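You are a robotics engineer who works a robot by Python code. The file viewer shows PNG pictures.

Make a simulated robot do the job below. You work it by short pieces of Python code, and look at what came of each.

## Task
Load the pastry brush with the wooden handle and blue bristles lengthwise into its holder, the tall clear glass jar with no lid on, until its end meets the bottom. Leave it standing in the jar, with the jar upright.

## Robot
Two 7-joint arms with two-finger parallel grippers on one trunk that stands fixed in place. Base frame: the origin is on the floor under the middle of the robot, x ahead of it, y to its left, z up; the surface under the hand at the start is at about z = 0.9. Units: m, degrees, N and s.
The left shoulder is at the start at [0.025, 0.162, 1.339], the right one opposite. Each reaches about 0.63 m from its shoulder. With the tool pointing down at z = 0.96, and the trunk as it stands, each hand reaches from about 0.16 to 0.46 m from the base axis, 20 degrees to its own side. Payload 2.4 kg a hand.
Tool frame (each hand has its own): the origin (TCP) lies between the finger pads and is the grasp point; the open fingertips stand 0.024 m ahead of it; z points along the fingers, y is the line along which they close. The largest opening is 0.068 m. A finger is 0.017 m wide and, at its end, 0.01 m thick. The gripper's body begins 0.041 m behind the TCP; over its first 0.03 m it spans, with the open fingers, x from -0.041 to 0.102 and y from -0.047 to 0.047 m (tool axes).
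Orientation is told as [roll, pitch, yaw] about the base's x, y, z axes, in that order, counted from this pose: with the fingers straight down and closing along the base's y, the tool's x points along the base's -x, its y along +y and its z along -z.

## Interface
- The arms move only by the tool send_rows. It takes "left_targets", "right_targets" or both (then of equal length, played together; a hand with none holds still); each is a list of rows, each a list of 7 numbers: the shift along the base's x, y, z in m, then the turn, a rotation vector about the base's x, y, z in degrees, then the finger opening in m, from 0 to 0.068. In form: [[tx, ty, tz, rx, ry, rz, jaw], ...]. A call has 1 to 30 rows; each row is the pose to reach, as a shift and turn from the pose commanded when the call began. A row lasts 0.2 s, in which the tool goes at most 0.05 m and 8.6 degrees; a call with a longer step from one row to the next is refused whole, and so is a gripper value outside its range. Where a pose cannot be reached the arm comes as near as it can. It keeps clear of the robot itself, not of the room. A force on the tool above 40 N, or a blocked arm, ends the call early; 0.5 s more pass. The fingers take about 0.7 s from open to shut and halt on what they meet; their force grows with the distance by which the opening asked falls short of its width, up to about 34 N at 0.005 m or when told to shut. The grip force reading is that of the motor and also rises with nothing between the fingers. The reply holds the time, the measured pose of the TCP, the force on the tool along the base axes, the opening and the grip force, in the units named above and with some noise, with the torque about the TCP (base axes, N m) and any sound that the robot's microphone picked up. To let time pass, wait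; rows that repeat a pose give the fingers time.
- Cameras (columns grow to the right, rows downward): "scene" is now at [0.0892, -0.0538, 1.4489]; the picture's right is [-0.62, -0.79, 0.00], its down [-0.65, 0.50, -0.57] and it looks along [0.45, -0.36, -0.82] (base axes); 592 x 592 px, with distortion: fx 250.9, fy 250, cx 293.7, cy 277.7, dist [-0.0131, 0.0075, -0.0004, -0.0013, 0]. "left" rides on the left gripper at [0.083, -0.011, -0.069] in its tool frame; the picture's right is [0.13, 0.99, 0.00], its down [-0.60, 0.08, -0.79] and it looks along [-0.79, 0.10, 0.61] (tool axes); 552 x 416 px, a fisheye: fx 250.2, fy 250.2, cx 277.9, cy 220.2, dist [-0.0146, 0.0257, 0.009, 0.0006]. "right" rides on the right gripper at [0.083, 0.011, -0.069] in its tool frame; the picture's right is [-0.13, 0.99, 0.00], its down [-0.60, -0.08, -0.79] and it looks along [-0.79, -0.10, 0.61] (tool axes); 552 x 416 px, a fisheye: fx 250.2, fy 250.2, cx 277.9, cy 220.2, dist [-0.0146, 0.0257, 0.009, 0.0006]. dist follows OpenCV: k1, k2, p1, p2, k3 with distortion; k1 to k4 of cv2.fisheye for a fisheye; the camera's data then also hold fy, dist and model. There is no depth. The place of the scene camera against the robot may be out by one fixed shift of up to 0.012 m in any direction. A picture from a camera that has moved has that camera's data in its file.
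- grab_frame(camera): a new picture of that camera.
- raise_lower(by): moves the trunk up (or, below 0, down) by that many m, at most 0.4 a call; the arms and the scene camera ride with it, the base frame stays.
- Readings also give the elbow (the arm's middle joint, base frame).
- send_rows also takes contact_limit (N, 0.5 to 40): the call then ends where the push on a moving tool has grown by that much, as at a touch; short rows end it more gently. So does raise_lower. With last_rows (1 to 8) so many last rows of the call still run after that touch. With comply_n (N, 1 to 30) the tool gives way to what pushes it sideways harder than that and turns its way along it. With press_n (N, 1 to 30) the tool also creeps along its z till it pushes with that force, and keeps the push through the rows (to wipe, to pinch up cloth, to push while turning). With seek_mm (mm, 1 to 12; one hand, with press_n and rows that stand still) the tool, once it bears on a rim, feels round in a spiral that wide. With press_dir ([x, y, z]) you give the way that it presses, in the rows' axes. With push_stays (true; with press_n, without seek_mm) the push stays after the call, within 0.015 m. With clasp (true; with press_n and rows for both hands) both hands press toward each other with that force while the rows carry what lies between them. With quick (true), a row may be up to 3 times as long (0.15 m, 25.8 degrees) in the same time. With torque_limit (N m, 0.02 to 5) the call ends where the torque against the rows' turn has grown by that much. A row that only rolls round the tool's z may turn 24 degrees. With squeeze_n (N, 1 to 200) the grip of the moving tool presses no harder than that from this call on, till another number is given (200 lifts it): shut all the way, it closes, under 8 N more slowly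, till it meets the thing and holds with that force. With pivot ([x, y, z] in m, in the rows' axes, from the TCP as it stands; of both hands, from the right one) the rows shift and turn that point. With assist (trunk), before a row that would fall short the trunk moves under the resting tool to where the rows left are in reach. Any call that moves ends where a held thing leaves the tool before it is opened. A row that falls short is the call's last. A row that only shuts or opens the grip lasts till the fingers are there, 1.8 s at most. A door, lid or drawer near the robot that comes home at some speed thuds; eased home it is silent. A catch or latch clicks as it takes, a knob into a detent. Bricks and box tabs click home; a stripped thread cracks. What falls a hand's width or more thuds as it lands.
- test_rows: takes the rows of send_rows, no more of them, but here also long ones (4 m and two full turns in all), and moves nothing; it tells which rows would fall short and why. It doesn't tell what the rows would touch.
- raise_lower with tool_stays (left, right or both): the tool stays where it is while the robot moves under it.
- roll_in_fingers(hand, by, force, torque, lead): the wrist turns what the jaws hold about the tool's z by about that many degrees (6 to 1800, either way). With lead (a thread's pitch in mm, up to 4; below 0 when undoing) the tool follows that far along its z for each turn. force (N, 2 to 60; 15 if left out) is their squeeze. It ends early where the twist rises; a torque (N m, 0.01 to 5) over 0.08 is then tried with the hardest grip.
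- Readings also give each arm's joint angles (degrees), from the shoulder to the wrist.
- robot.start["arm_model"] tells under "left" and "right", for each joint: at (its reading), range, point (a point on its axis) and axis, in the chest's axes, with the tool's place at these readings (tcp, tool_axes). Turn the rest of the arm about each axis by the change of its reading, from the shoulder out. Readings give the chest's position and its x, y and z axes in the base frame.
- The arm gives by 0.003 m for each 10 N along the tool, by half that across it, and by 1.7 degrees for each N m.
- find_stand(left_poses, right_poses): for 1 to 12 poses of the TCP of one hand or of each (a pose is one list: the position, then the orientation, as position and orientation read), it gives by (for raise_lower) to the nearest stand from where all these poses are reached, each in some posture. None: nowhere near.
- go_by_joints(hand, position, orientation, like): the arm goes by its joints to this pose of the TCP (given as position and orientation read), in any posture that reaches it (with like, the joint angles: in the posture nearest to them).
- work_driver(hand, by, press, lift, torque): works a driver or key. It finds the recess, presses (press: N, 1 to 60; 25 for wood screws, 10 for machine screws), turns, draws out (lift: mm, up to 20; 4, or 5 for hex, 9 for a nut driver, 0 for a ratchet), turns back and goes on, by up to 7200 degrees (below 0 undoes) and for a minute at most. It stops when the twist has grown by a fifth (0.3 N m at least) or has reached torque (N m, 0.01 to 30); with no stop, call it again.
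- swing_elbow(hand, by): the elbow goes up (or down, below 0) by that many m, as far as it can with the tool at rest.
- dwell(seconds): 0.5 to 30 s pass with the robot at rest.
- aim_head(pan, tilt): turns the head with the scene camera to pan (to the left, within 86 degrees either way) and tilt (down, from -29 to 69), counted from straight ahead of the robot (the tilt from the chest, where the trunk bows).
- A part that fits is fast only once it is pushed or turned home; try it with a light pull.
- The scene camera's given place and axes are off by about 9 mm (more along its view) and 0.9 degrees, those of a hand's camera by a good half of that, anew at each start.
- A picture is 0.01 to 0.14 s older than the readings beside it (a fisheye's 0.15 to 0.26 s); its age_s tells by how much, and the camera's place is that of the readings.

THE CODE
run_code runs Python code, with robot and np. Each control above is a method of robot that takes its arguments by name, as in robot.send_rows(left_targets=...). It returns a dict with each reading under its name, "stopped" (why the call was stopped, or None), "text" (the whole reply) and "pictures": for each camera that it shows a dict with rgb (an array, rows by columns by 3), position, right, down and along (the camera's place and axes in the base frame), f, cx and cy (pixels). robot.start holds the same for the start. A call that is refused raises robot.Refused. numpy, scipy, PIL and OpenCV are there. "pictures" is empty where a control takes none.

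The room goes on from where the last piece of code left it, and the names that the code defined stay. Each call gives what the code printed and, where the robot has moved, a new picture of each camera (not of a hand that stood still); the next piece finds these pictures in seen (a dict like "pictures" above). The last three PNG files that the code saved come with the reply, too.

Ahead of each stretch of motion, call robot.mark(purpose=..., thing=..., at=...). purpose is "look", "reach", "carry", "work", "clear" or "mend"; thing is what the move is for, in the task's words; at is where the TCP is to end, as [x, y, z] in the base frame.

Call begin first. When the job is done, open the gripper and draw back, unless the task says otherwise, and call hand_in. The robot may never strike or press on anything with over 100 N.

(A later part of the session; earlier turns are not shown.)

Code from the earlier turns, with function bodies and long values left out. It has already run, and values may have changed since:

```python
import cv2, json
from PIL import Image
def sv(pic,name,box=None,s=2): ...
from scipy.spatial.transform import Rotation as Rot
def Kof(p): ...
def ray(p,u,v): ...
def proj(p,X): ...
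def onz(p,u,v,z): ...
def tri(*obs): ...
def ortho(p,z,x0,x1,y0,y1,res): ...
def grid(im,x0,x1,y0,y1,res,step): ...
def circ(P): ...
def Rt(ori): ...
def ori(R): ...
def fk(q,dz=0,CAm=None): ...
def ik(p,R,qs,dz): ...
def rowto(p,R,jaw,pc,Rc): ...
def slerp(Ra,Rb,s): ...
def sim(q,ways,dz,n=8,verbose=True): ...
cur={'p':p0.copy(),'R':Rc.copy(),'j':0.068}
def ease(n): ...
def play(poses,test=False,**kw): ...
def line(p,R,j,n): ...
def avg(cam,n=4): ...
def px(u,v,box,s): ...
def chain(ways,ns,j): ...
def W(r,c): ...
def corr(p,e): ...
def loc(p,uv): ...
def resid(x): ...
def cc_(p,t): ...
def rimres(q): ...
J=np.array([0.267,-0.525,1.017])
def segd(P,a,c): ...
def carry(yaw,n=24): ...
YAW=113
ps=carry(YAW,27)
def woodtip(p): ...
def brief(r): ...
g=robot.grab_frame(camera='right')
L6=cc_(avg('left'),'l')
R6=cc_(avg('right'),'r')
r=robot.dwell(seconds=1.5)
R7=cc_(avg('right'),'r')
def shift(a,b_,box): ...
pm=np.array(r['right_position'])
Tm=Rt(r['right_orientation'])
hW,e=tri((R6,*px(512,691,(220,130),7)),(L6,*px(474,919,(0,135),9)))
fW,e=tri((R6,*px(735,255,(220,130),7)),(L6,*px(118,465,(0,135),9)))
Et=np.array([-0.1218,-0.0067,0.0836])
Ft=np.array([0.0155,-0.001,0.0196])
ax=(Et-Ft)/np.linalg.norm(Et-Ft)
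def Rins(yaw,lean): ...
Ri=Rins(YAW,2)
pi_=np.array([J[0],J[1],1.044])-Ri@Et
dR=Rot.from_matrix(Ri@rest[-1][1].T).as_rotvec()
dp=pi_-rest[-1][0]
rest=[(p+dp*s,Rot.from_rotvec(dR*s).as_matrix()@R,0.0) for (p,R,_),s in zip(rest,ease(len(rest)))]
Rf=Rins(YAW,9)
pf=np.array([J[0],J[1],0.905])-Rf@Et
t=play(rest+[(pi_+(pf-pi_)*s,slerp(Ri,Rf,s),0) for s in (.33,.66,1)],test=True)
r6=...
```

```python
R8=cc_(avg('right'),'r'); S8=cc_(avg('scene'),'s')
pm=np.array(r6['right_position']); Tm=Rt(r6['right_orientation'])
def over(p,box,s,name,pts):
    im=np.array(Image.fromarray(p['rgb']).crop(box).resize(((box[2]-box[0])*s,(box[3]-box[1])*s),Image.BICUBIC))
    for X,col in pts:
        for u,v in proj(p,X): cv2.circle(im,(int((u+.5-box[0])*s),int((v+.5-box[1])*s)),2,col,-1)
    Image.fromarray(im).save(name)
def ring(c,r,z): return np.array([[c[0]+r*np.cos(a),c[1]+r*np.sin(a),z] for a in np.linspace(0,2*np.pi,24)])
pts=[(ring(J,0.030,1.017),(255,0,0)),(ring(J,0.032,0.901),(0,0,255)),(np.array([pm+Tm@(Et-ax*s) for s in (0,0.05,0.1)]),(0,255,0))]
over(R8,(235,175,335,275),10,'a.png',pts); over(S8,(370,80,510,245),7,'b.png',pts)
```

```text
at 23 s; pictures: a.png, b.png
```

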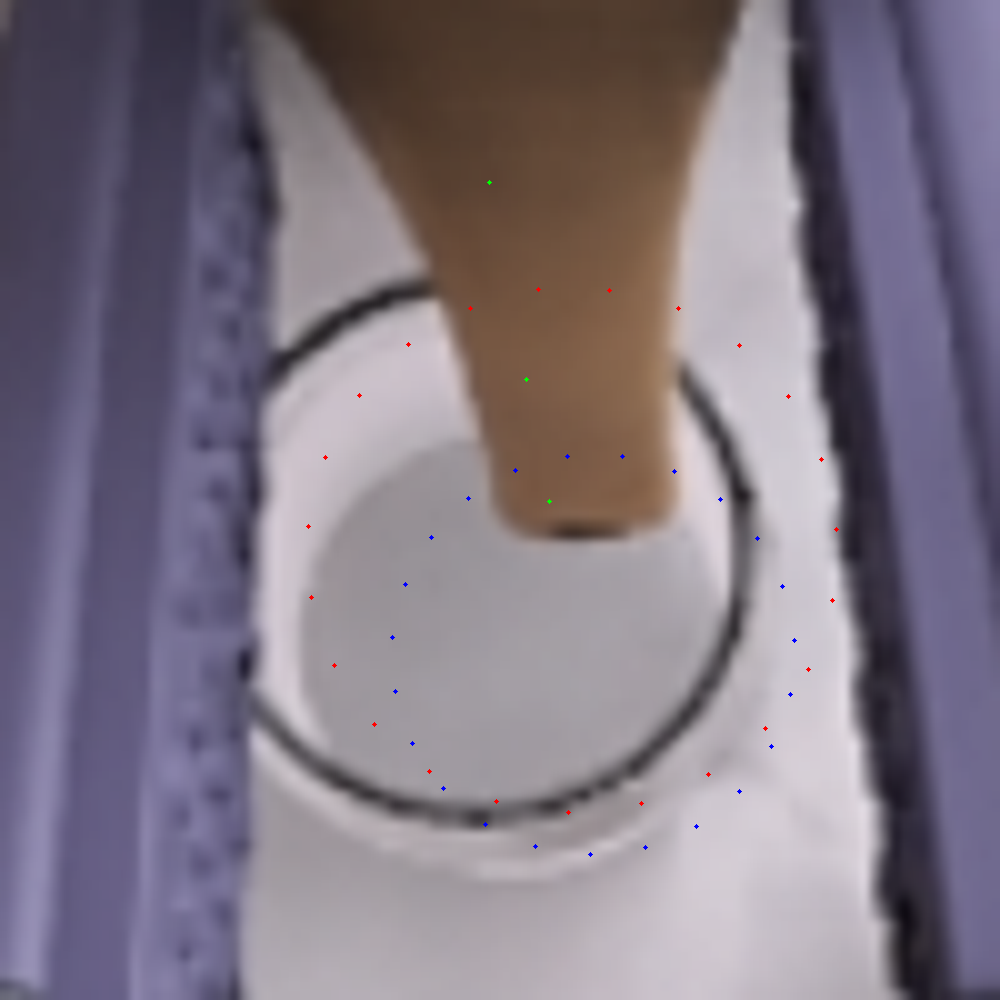

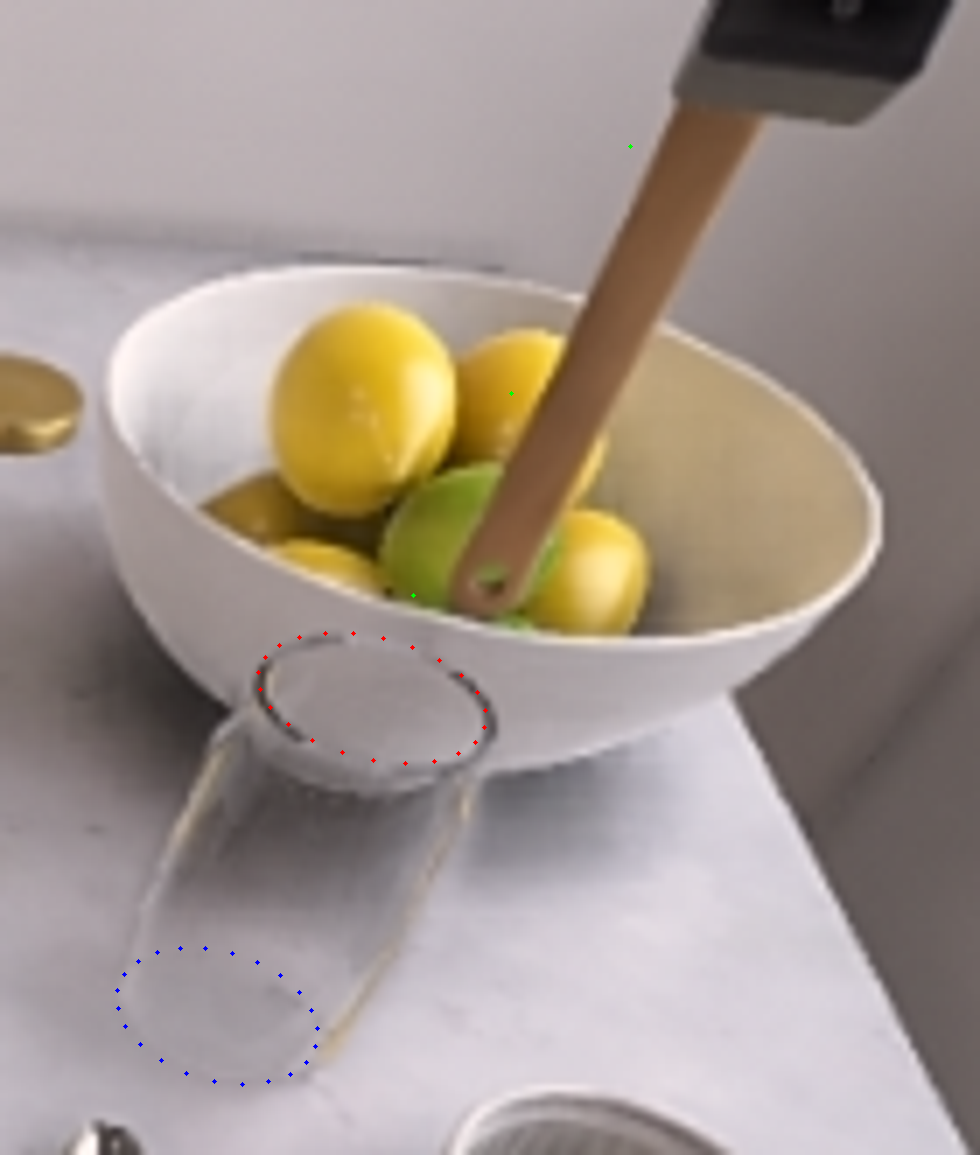

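```python
o8=(235,175)
rim8=np.array([px(u,v,o8,10) for u,v in [(275,372),(340,318),(420,288),(685,375),(725,440),(745,520),(735,625),(690,715),(600,790),(480,820),(360,790),(270,722)]])
for z in (1.013,1.017,1.021): print(z,circ(np.array([onz(R8,u,v,z) for u,v in rim8])))
bot=np.array([px(u,v,o8,10) for u,v in [(460,440),(385,475),(330,535),(302,620),(310,705),(720,600)]])
print('bot',circ(np.array([onz(R8,u,v,0.901) for u,v in bot])))
J8=circ(np.array([onz(R8,u,v,1.017) for u,v in rim8]))[0]
o,d=ray(R8,*px(587,503,o8,10)); Ew=o+d*np.linalg.norm(pm+Tm@Et-o); print('end',Ew,'rel',Ew[:2]-J8[:2],Tm.T@(Ew-pm))
# relative check in scene
print(proj(S8,np.r_[J[:2]+Ew[:2]-J8[:2],Ew[2]]),px(476,613,(370,80),7))
o,d=ray(R8,*px(455,280,(220,130),7)); print('fer',Tm.T@(o+d*np.linalg.norm(pm+Tm@np.array([0.0132,-0.001,0.0146])-o)-pm))
```

```text
1.013 (array([ 0.2778, -0.5218,  0.0312]), np.float64(0.00027426716907009985))
1.017 (array([ 0.2773, -0.5214,  0.0308]), np.float64(0.0002703902613654212))
1.021 (array([ 0.2768, -0.5209,  0.0303]), np.float64(0.0002665133536668418))
bot (array([ 0.2799, -0.5224,  0.0338]), np.float64(0.00014949568797803514))
end [ 0.2649 -0.5261  1.0451] rel [-0.0124 -0.0047] [-0.1222 -0.0029  0.0834]
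[[436.7311 167.1987]] (437.5, 167.07142857142856)
fer [0.0117 0.0021 0.0136]
at 23 s; pictures: none, as the robot has not moved
```

```python
Et=np.array([-0.1222,-0.0029,0.0834]); Ft=np.array([0.0145,0.002,0.019]); ax=(Et-Ft)/np.linalg.norm(Et-Ft)
J=np.array([0.278,-0.5217,1.017])
Rf=Rins(YAW,9.5); e0=cur['p']+cur['R']@Et
ps=[]
for s in ease(9):
    k=min(1,s/0.3); k=1-(1-k)**2
    e=np.r_[e0[:2]+(J[:2]-e0[:2])*k,e0[2]+(0.913-e0[2])*s]; R=slerp(cur['R'],Rf,s); ps.append((e-R@Et,R,0.0))
pf=ps[-1][0]; slow=[(pf-[0,0,0.0012*i],Rf,0.0) for i in range(1,13)]
u=np.array([np.sin(np.radians(YAW-90)),-np.cos(np.radians(YAW-90)),0])
t=play(ps+[slow[-1]]+[(slow[-1][0]-Rf[:,2]*d,Rf,0.055) for d in (0.03,0.06,0.09,0.12)],test=True); print(t)
if 'every row' in t or 'every row' in play(ps+slow,test=True):
    robot.mark(purpose='carry',thing='pastry brush',at=(pf-[0,0,0.009]).tolist())
    r7=play(ps)
    w=woodtip(r7['pictures']['right']); print(w,woodtip(R8))
    if not r7['stopped'] and r7['right_ft_force'][2]<1.8 and abs(r7['right_opening']-0.0245)<0.001:
        r8=play(slow,contact_limit=2.0)
```

```text
every row is in reach
clock: 24.8
left_position: [0.3774, 0.2512, 1.0151]
left_orientation: [0.0, 0.1, 0.0]
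left_ft_force: [-0.2, 0.3, -1.0]
left_torque: [0.0, 0.04, -0.01]
left_opening: 0.0679
left_grip_force: 0.1
left_joint angles: [58.7, 50.7, -40.0, 94.7, 69.0, -111.7, 30.4]
left_elbow: [0.183, 0.3357, 1.1106]
right_position: [0.2795, -0.5217, 1.0614]
right_orientation: [2.7, 55.2, 116.4]
right_ft_force: [-0.1, -0.5, -0.6]
right_torque: [-0.01, -0.01, 0.04]
right_opening: 0.0245
right_grip_force: 18.3
right_joint angles: [119.2, 106.7, -116.6, 112.4, 28.5, -77.4, -101.7]
right_elbow: [-0.0009, -0.3967, 1.1578]
right joints allow a turn about the tool's z of: [300.0, -70.0]
trunk travel left (down, up): [-0.402, 0.448]
chest position: [0.0188, -0.0014, 1.1883]
chest axes: [[0.9978, 0.0001, -0.0664], [0.0, 1.0, 0.0011], [0.0664, -0.0011, 0.9978]]
head pan, tilt: [-38.1, 54.8]
Traceback (most recent call last):
  File "code27", line 15, in <module>
    w=woodtip(r7['pictures']['right']); print(w,woodtip(R8))
              ~~~~~~~~~~~~~~^^^^^^^^^
KeyError: 'right'
at 25 s; pictures: scene, right
```

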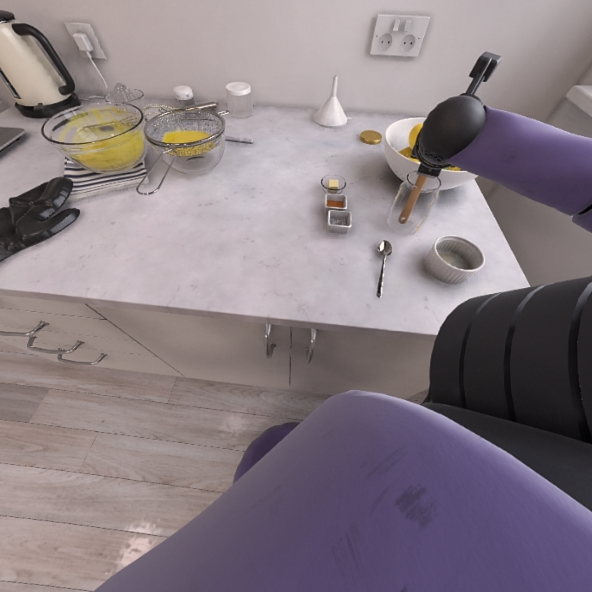

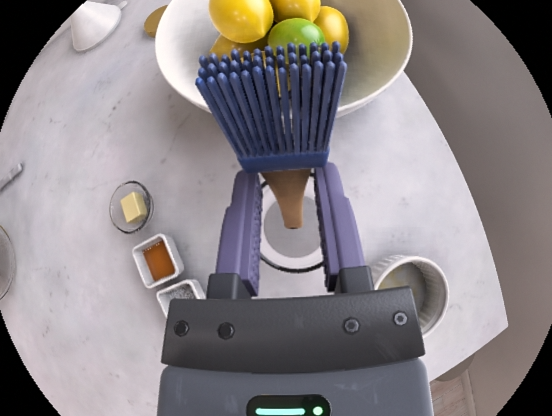

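```python
robot.mark(purpose='carry',thing='pastry brush',at=(pf-[0,0,0.009]).tolist())
r8=play(slow,contact_limit=2.0); print(r8['stopped'])
R9=cc_(avg('right'),'r'); S9=cc_(avg('scene'),'s')
pm=np.array(r8['right_position']); Tm=Rt(r8['right_orientation']); print('end',pm+Tm@Et)
sv(R9,'a.png',(215,135,365,285),6); sv(S9,'b.png',(370,145,470,245),9)
```

```text
clock: 27.2
left_position: [0.3773, 0.2513, 1.0151]
left_orientation: [0.0, 0.1, 0.0]
left_ft_force: [-0.3, 0.0, -0.3]
left_torque: [0.02, 0.01, 0.03]
left_opening: 0.0679
left_grip_force: 0.1
left_joint angles: [58.7, 50.7, -40.0, 94.7, 69.0, -111.7, 30.4]
left_elbow: [0.183, 0.3357, 1.1106]
right_position: [0.2797, -0.5221, 1.0528]
right_orientation: [2.7, 55.2, 116.4]
right_ft_force: [0.7, -0.4, 0.3]
right_torque: [-0.03, -0.02, 0.02]
right_opening: 0.0245
right_grip_force: 17.7
right_joint angles: [118.1, 106.3, -118.0, 112.1, 27.4, -76.1, -99.5]
right_elbow: [0.0008, -0.4014, 1.1562]
right joints allow a turn about the tool's z of: [300.0, -80.0]
trunk travel left (down, up): [-0.401, 0.448]
chest position: [0.0187, -0.0012, 1.1883]
chest axes: [[0.9978, 0.0001, -0.0662], [0.0, 1.0, 0.0009], [0.0662, -0.0009, 0.9978]]
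head pan, tilt: [-38.1, 54.8]
stopped in row 10 (right hand): the force on the tool changed by as much as was asked; the commanded pose now lies on the row's line, as far along as the tool got
stopped in row 10 (right hand): the force on the tool changed by as much as was asked; the commanded pose now lies on the row's line, as far along as the tool got
end [ 0.2782 -0.5215  0.9048]
at 27 s; pictures: scene, right, a.png, b.png
```

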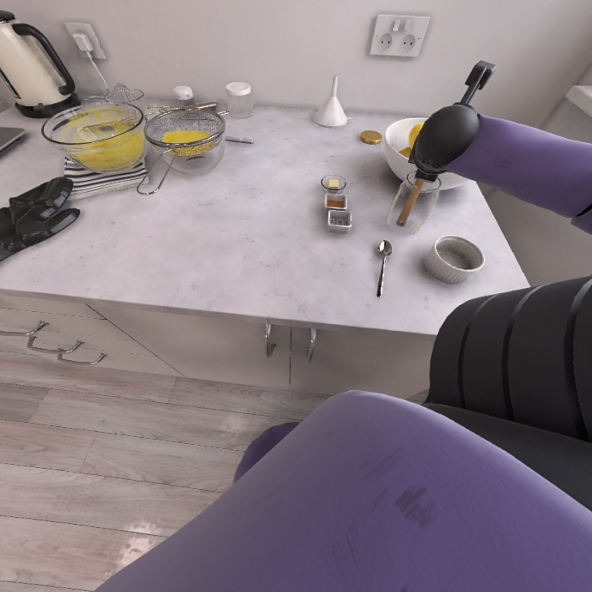

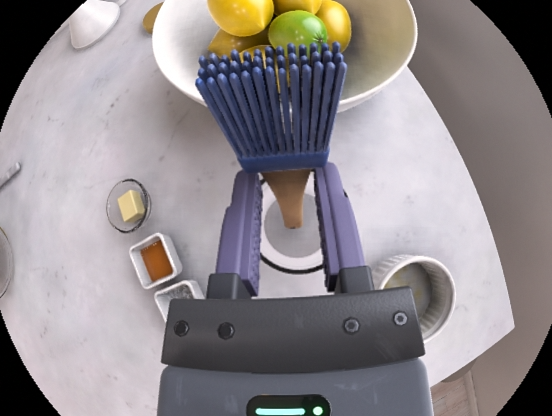

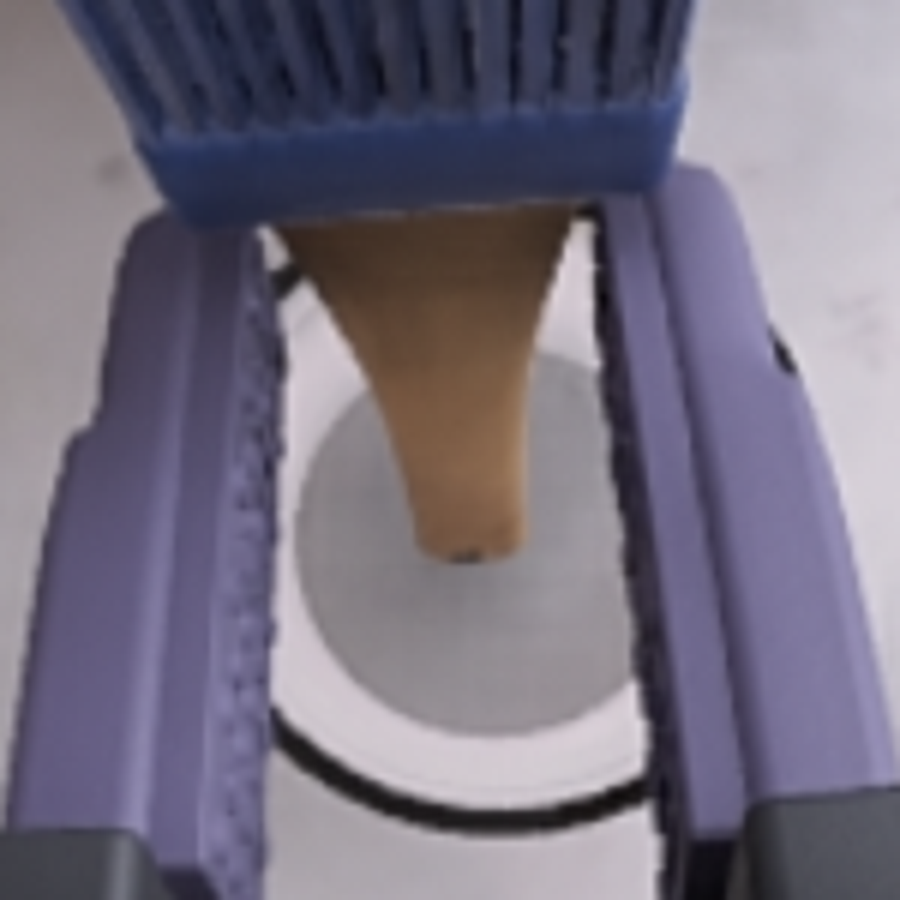

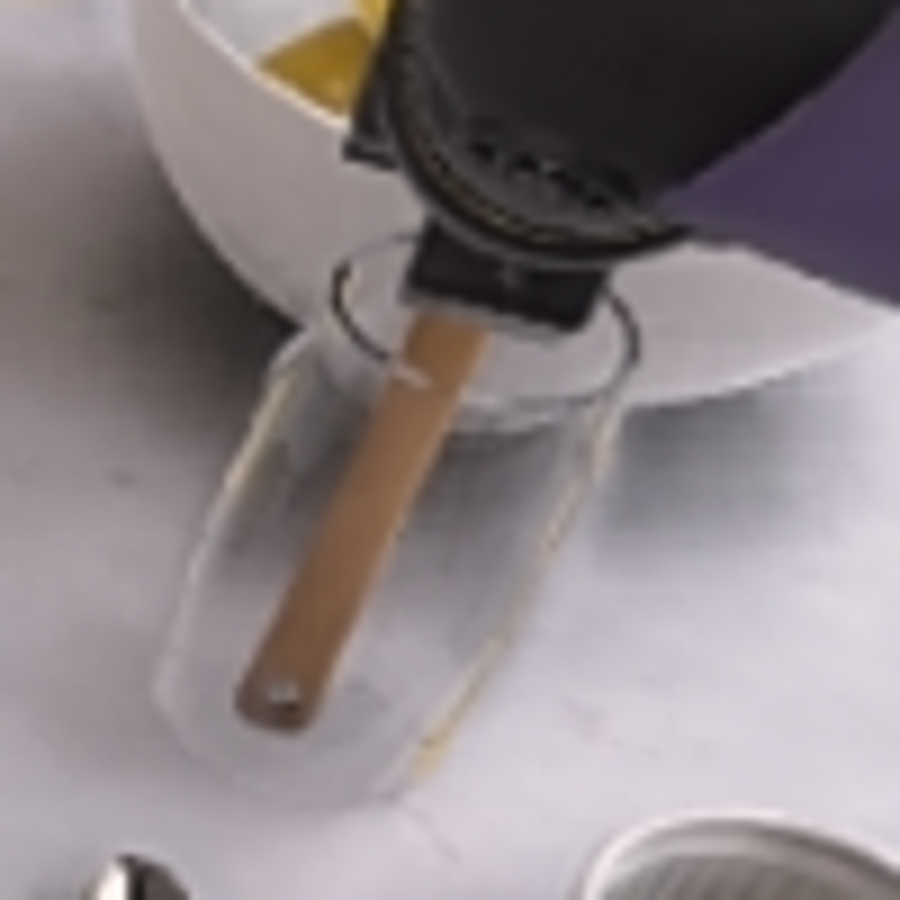

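```python
pc=cur['p'].copy(); Rn=cur['R']; back=pc-u*0.10+[0,0,0.05]
rows=[(pc,Rn,0.058)]+[(pc-u*0.10*s+np.array([0,0,0.05])*s**1.5,Rn,0.058) for s in ease(6)]
t=play(rows,test=True); print(t)
if 'every row' in t:
    robot.mark(purpose='clear',thing='pastry brush',at=back.tolist())
    ro=play(rows[:1])
    if ro['right_opening']>0.05: r9=play(rows[1:])
R10=cc_(avg('right'),'r'); S10=cc_(avg('scene'),'s')
pts=[(ring(J,0.0305,1.017),(255,0,0)),(ring(J,0.034,0.901),(0,0,255))]
over(R10,(180,0,400,220),5,'a.png',pts); sv(S10,'b.png',(370,100,490,245),7)
```

```text
every row is in reach
clock: 27.9
left_position: [0.3773, 0.2512, 1.0152]
left_orientation: [0.0, 0.1, 0.0]
left_ft_force: [0.5, 0.0, 0.4]
left_mean force: [-0.17, -0.11, -0.14]
left_torque: [0.01, 0.0, 0.01]
left_opening: 0.0679
left_grip_force: 0.1
left_joint angles: [58.7, 50.7, -40.0, 94.7, 69.0, -111.8, 30.4]
left_elbow: [0.183, 0.3357, 1.1106]
right_position: [0.2797, -0.5223, 1.0524]
right_orientation: [2.7, 55.2, 116.4]
right_ft_force: [0.0, 0.1, 0.3]
right_mean force: [0.02, 0.13, 0.24]
right_torque: [-0.01, 0.02, -0.04]
right_opening: 0.0586
right_grip_force: 0.0
right_joint angles: [118.1, 106.3, -118.0, 112.0, 27.5, -76.1, -99.5]
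right_elbow: [-0.0001, -0.3939, 1.1587]
right joints allow a turn about the tool's z of: [300.0, -80.0]
trunk travel left (down, up): [-0.401, 0.448]
chest position: [0.0187, -0.0012, 1.1883]
chest axes: [[0.9978, 0.0001, -0.0663], [0.0, 1.0, 0.001], [0.0663, -0.001, 0.9978]]
head pan, tilt: [-38.1, 54.8]
clock: 29.7
left_position: [0.3773, 0.2515, 1.015]
left_orientation: [-0.1, 0.1, 0.0]
left_ft_force: [-0.7, -0.5, -0.6]
left_torque: [0.01, -0.02, 0.01]
left_opening: 0.0679
left_grip_force: 0.1
left_joint angles: [58.6, 50.6, -40.1, 94.6, 68.9, -111.6, 30.3]
left_elbow: [0.1835, 0.3363, 1.1089]
right_position: [0.2403, -0.4305, 1.1005]
right_orientation: [2.7, 55.2, 116.4]
right_ft_force: [0.4, 0.4, 1.4]
right_torque: [-0.01, -0.01, 0.02]
right_opening: 0.0586
right_grip_force: 0.1
right_joint angles: [120.9, 110.8, -108.7, 140.8, 32.6, -103.3, -96.9]
right_elbow: [-0.0152, -0.397, 1.1541]
right joints allow a turn about the tool's z of: [290.0, -80.0]
trunk travel left (down, up): [-0.401, 0.448]
chest position: [0.0189, -0.0006, 1.1873]
chest axes: [[0.9978, 0.0, -0.0658], [0.0, 1.0, 0.0006], [0.0658, -0.0006, 0.9978]]
head pan, tilt: [-38.1, 54.8]
at 30 s; pictures: scene, right, a.png, b.png
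```

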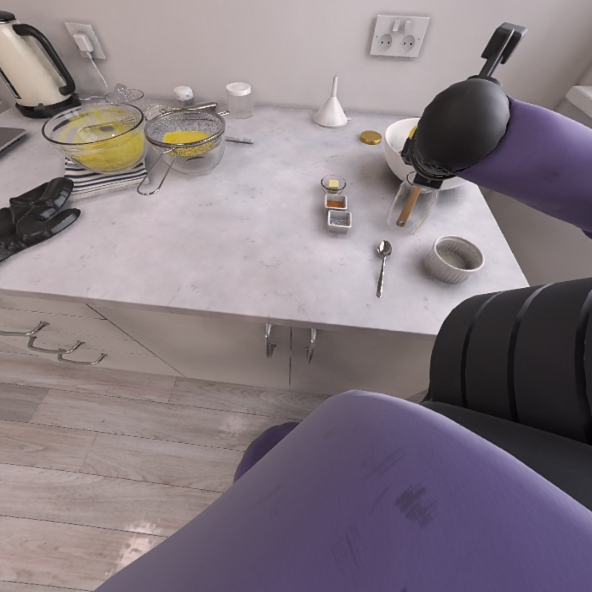

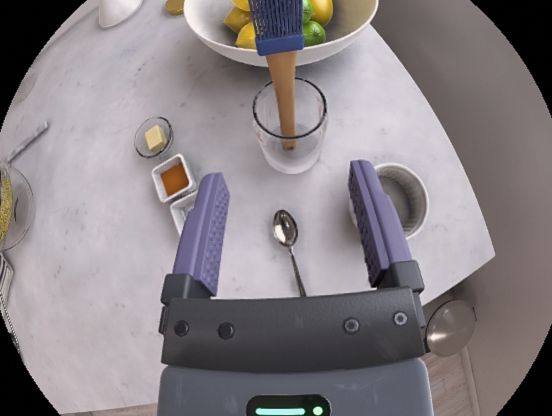

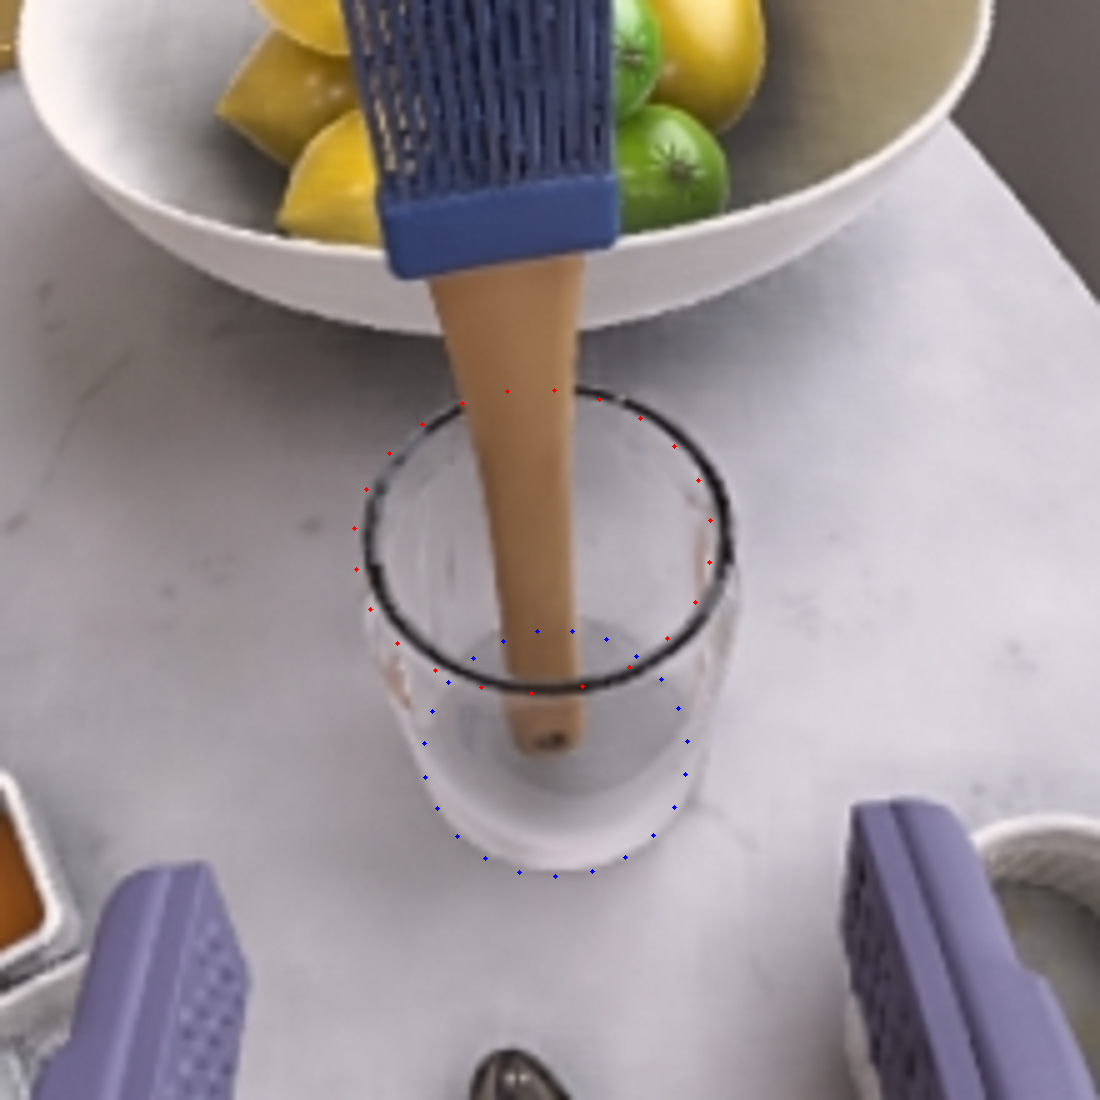

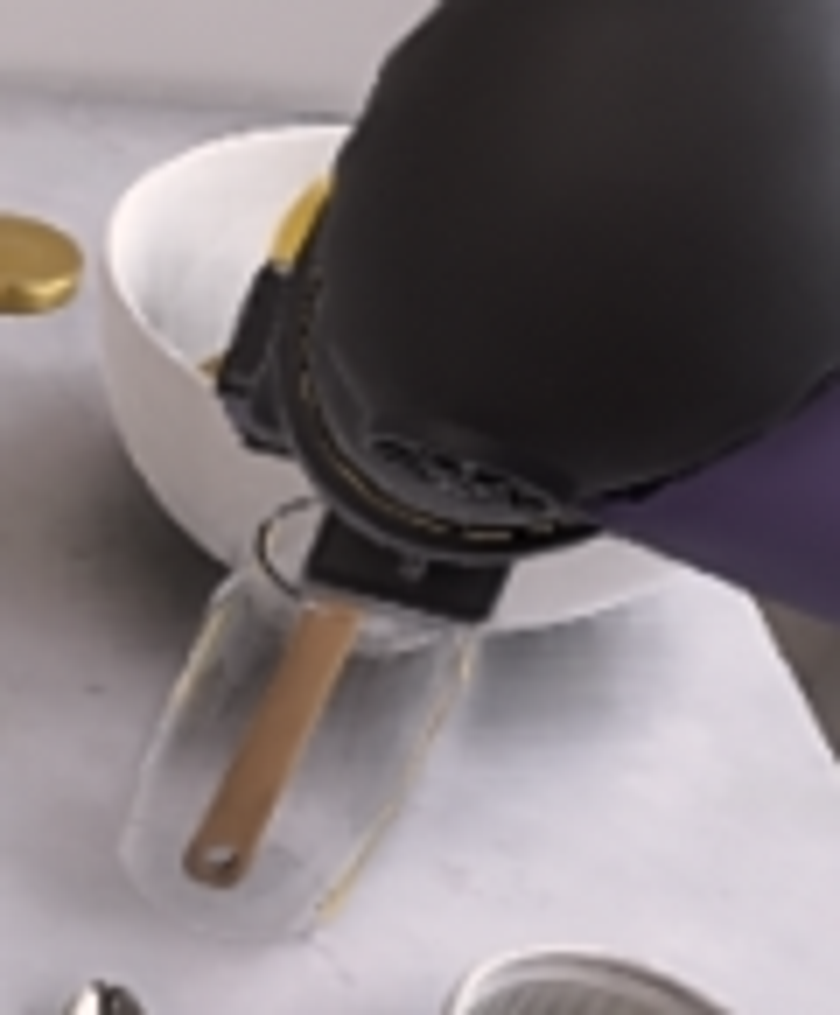

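Request:
hand_in()

```text
Handed in.
```

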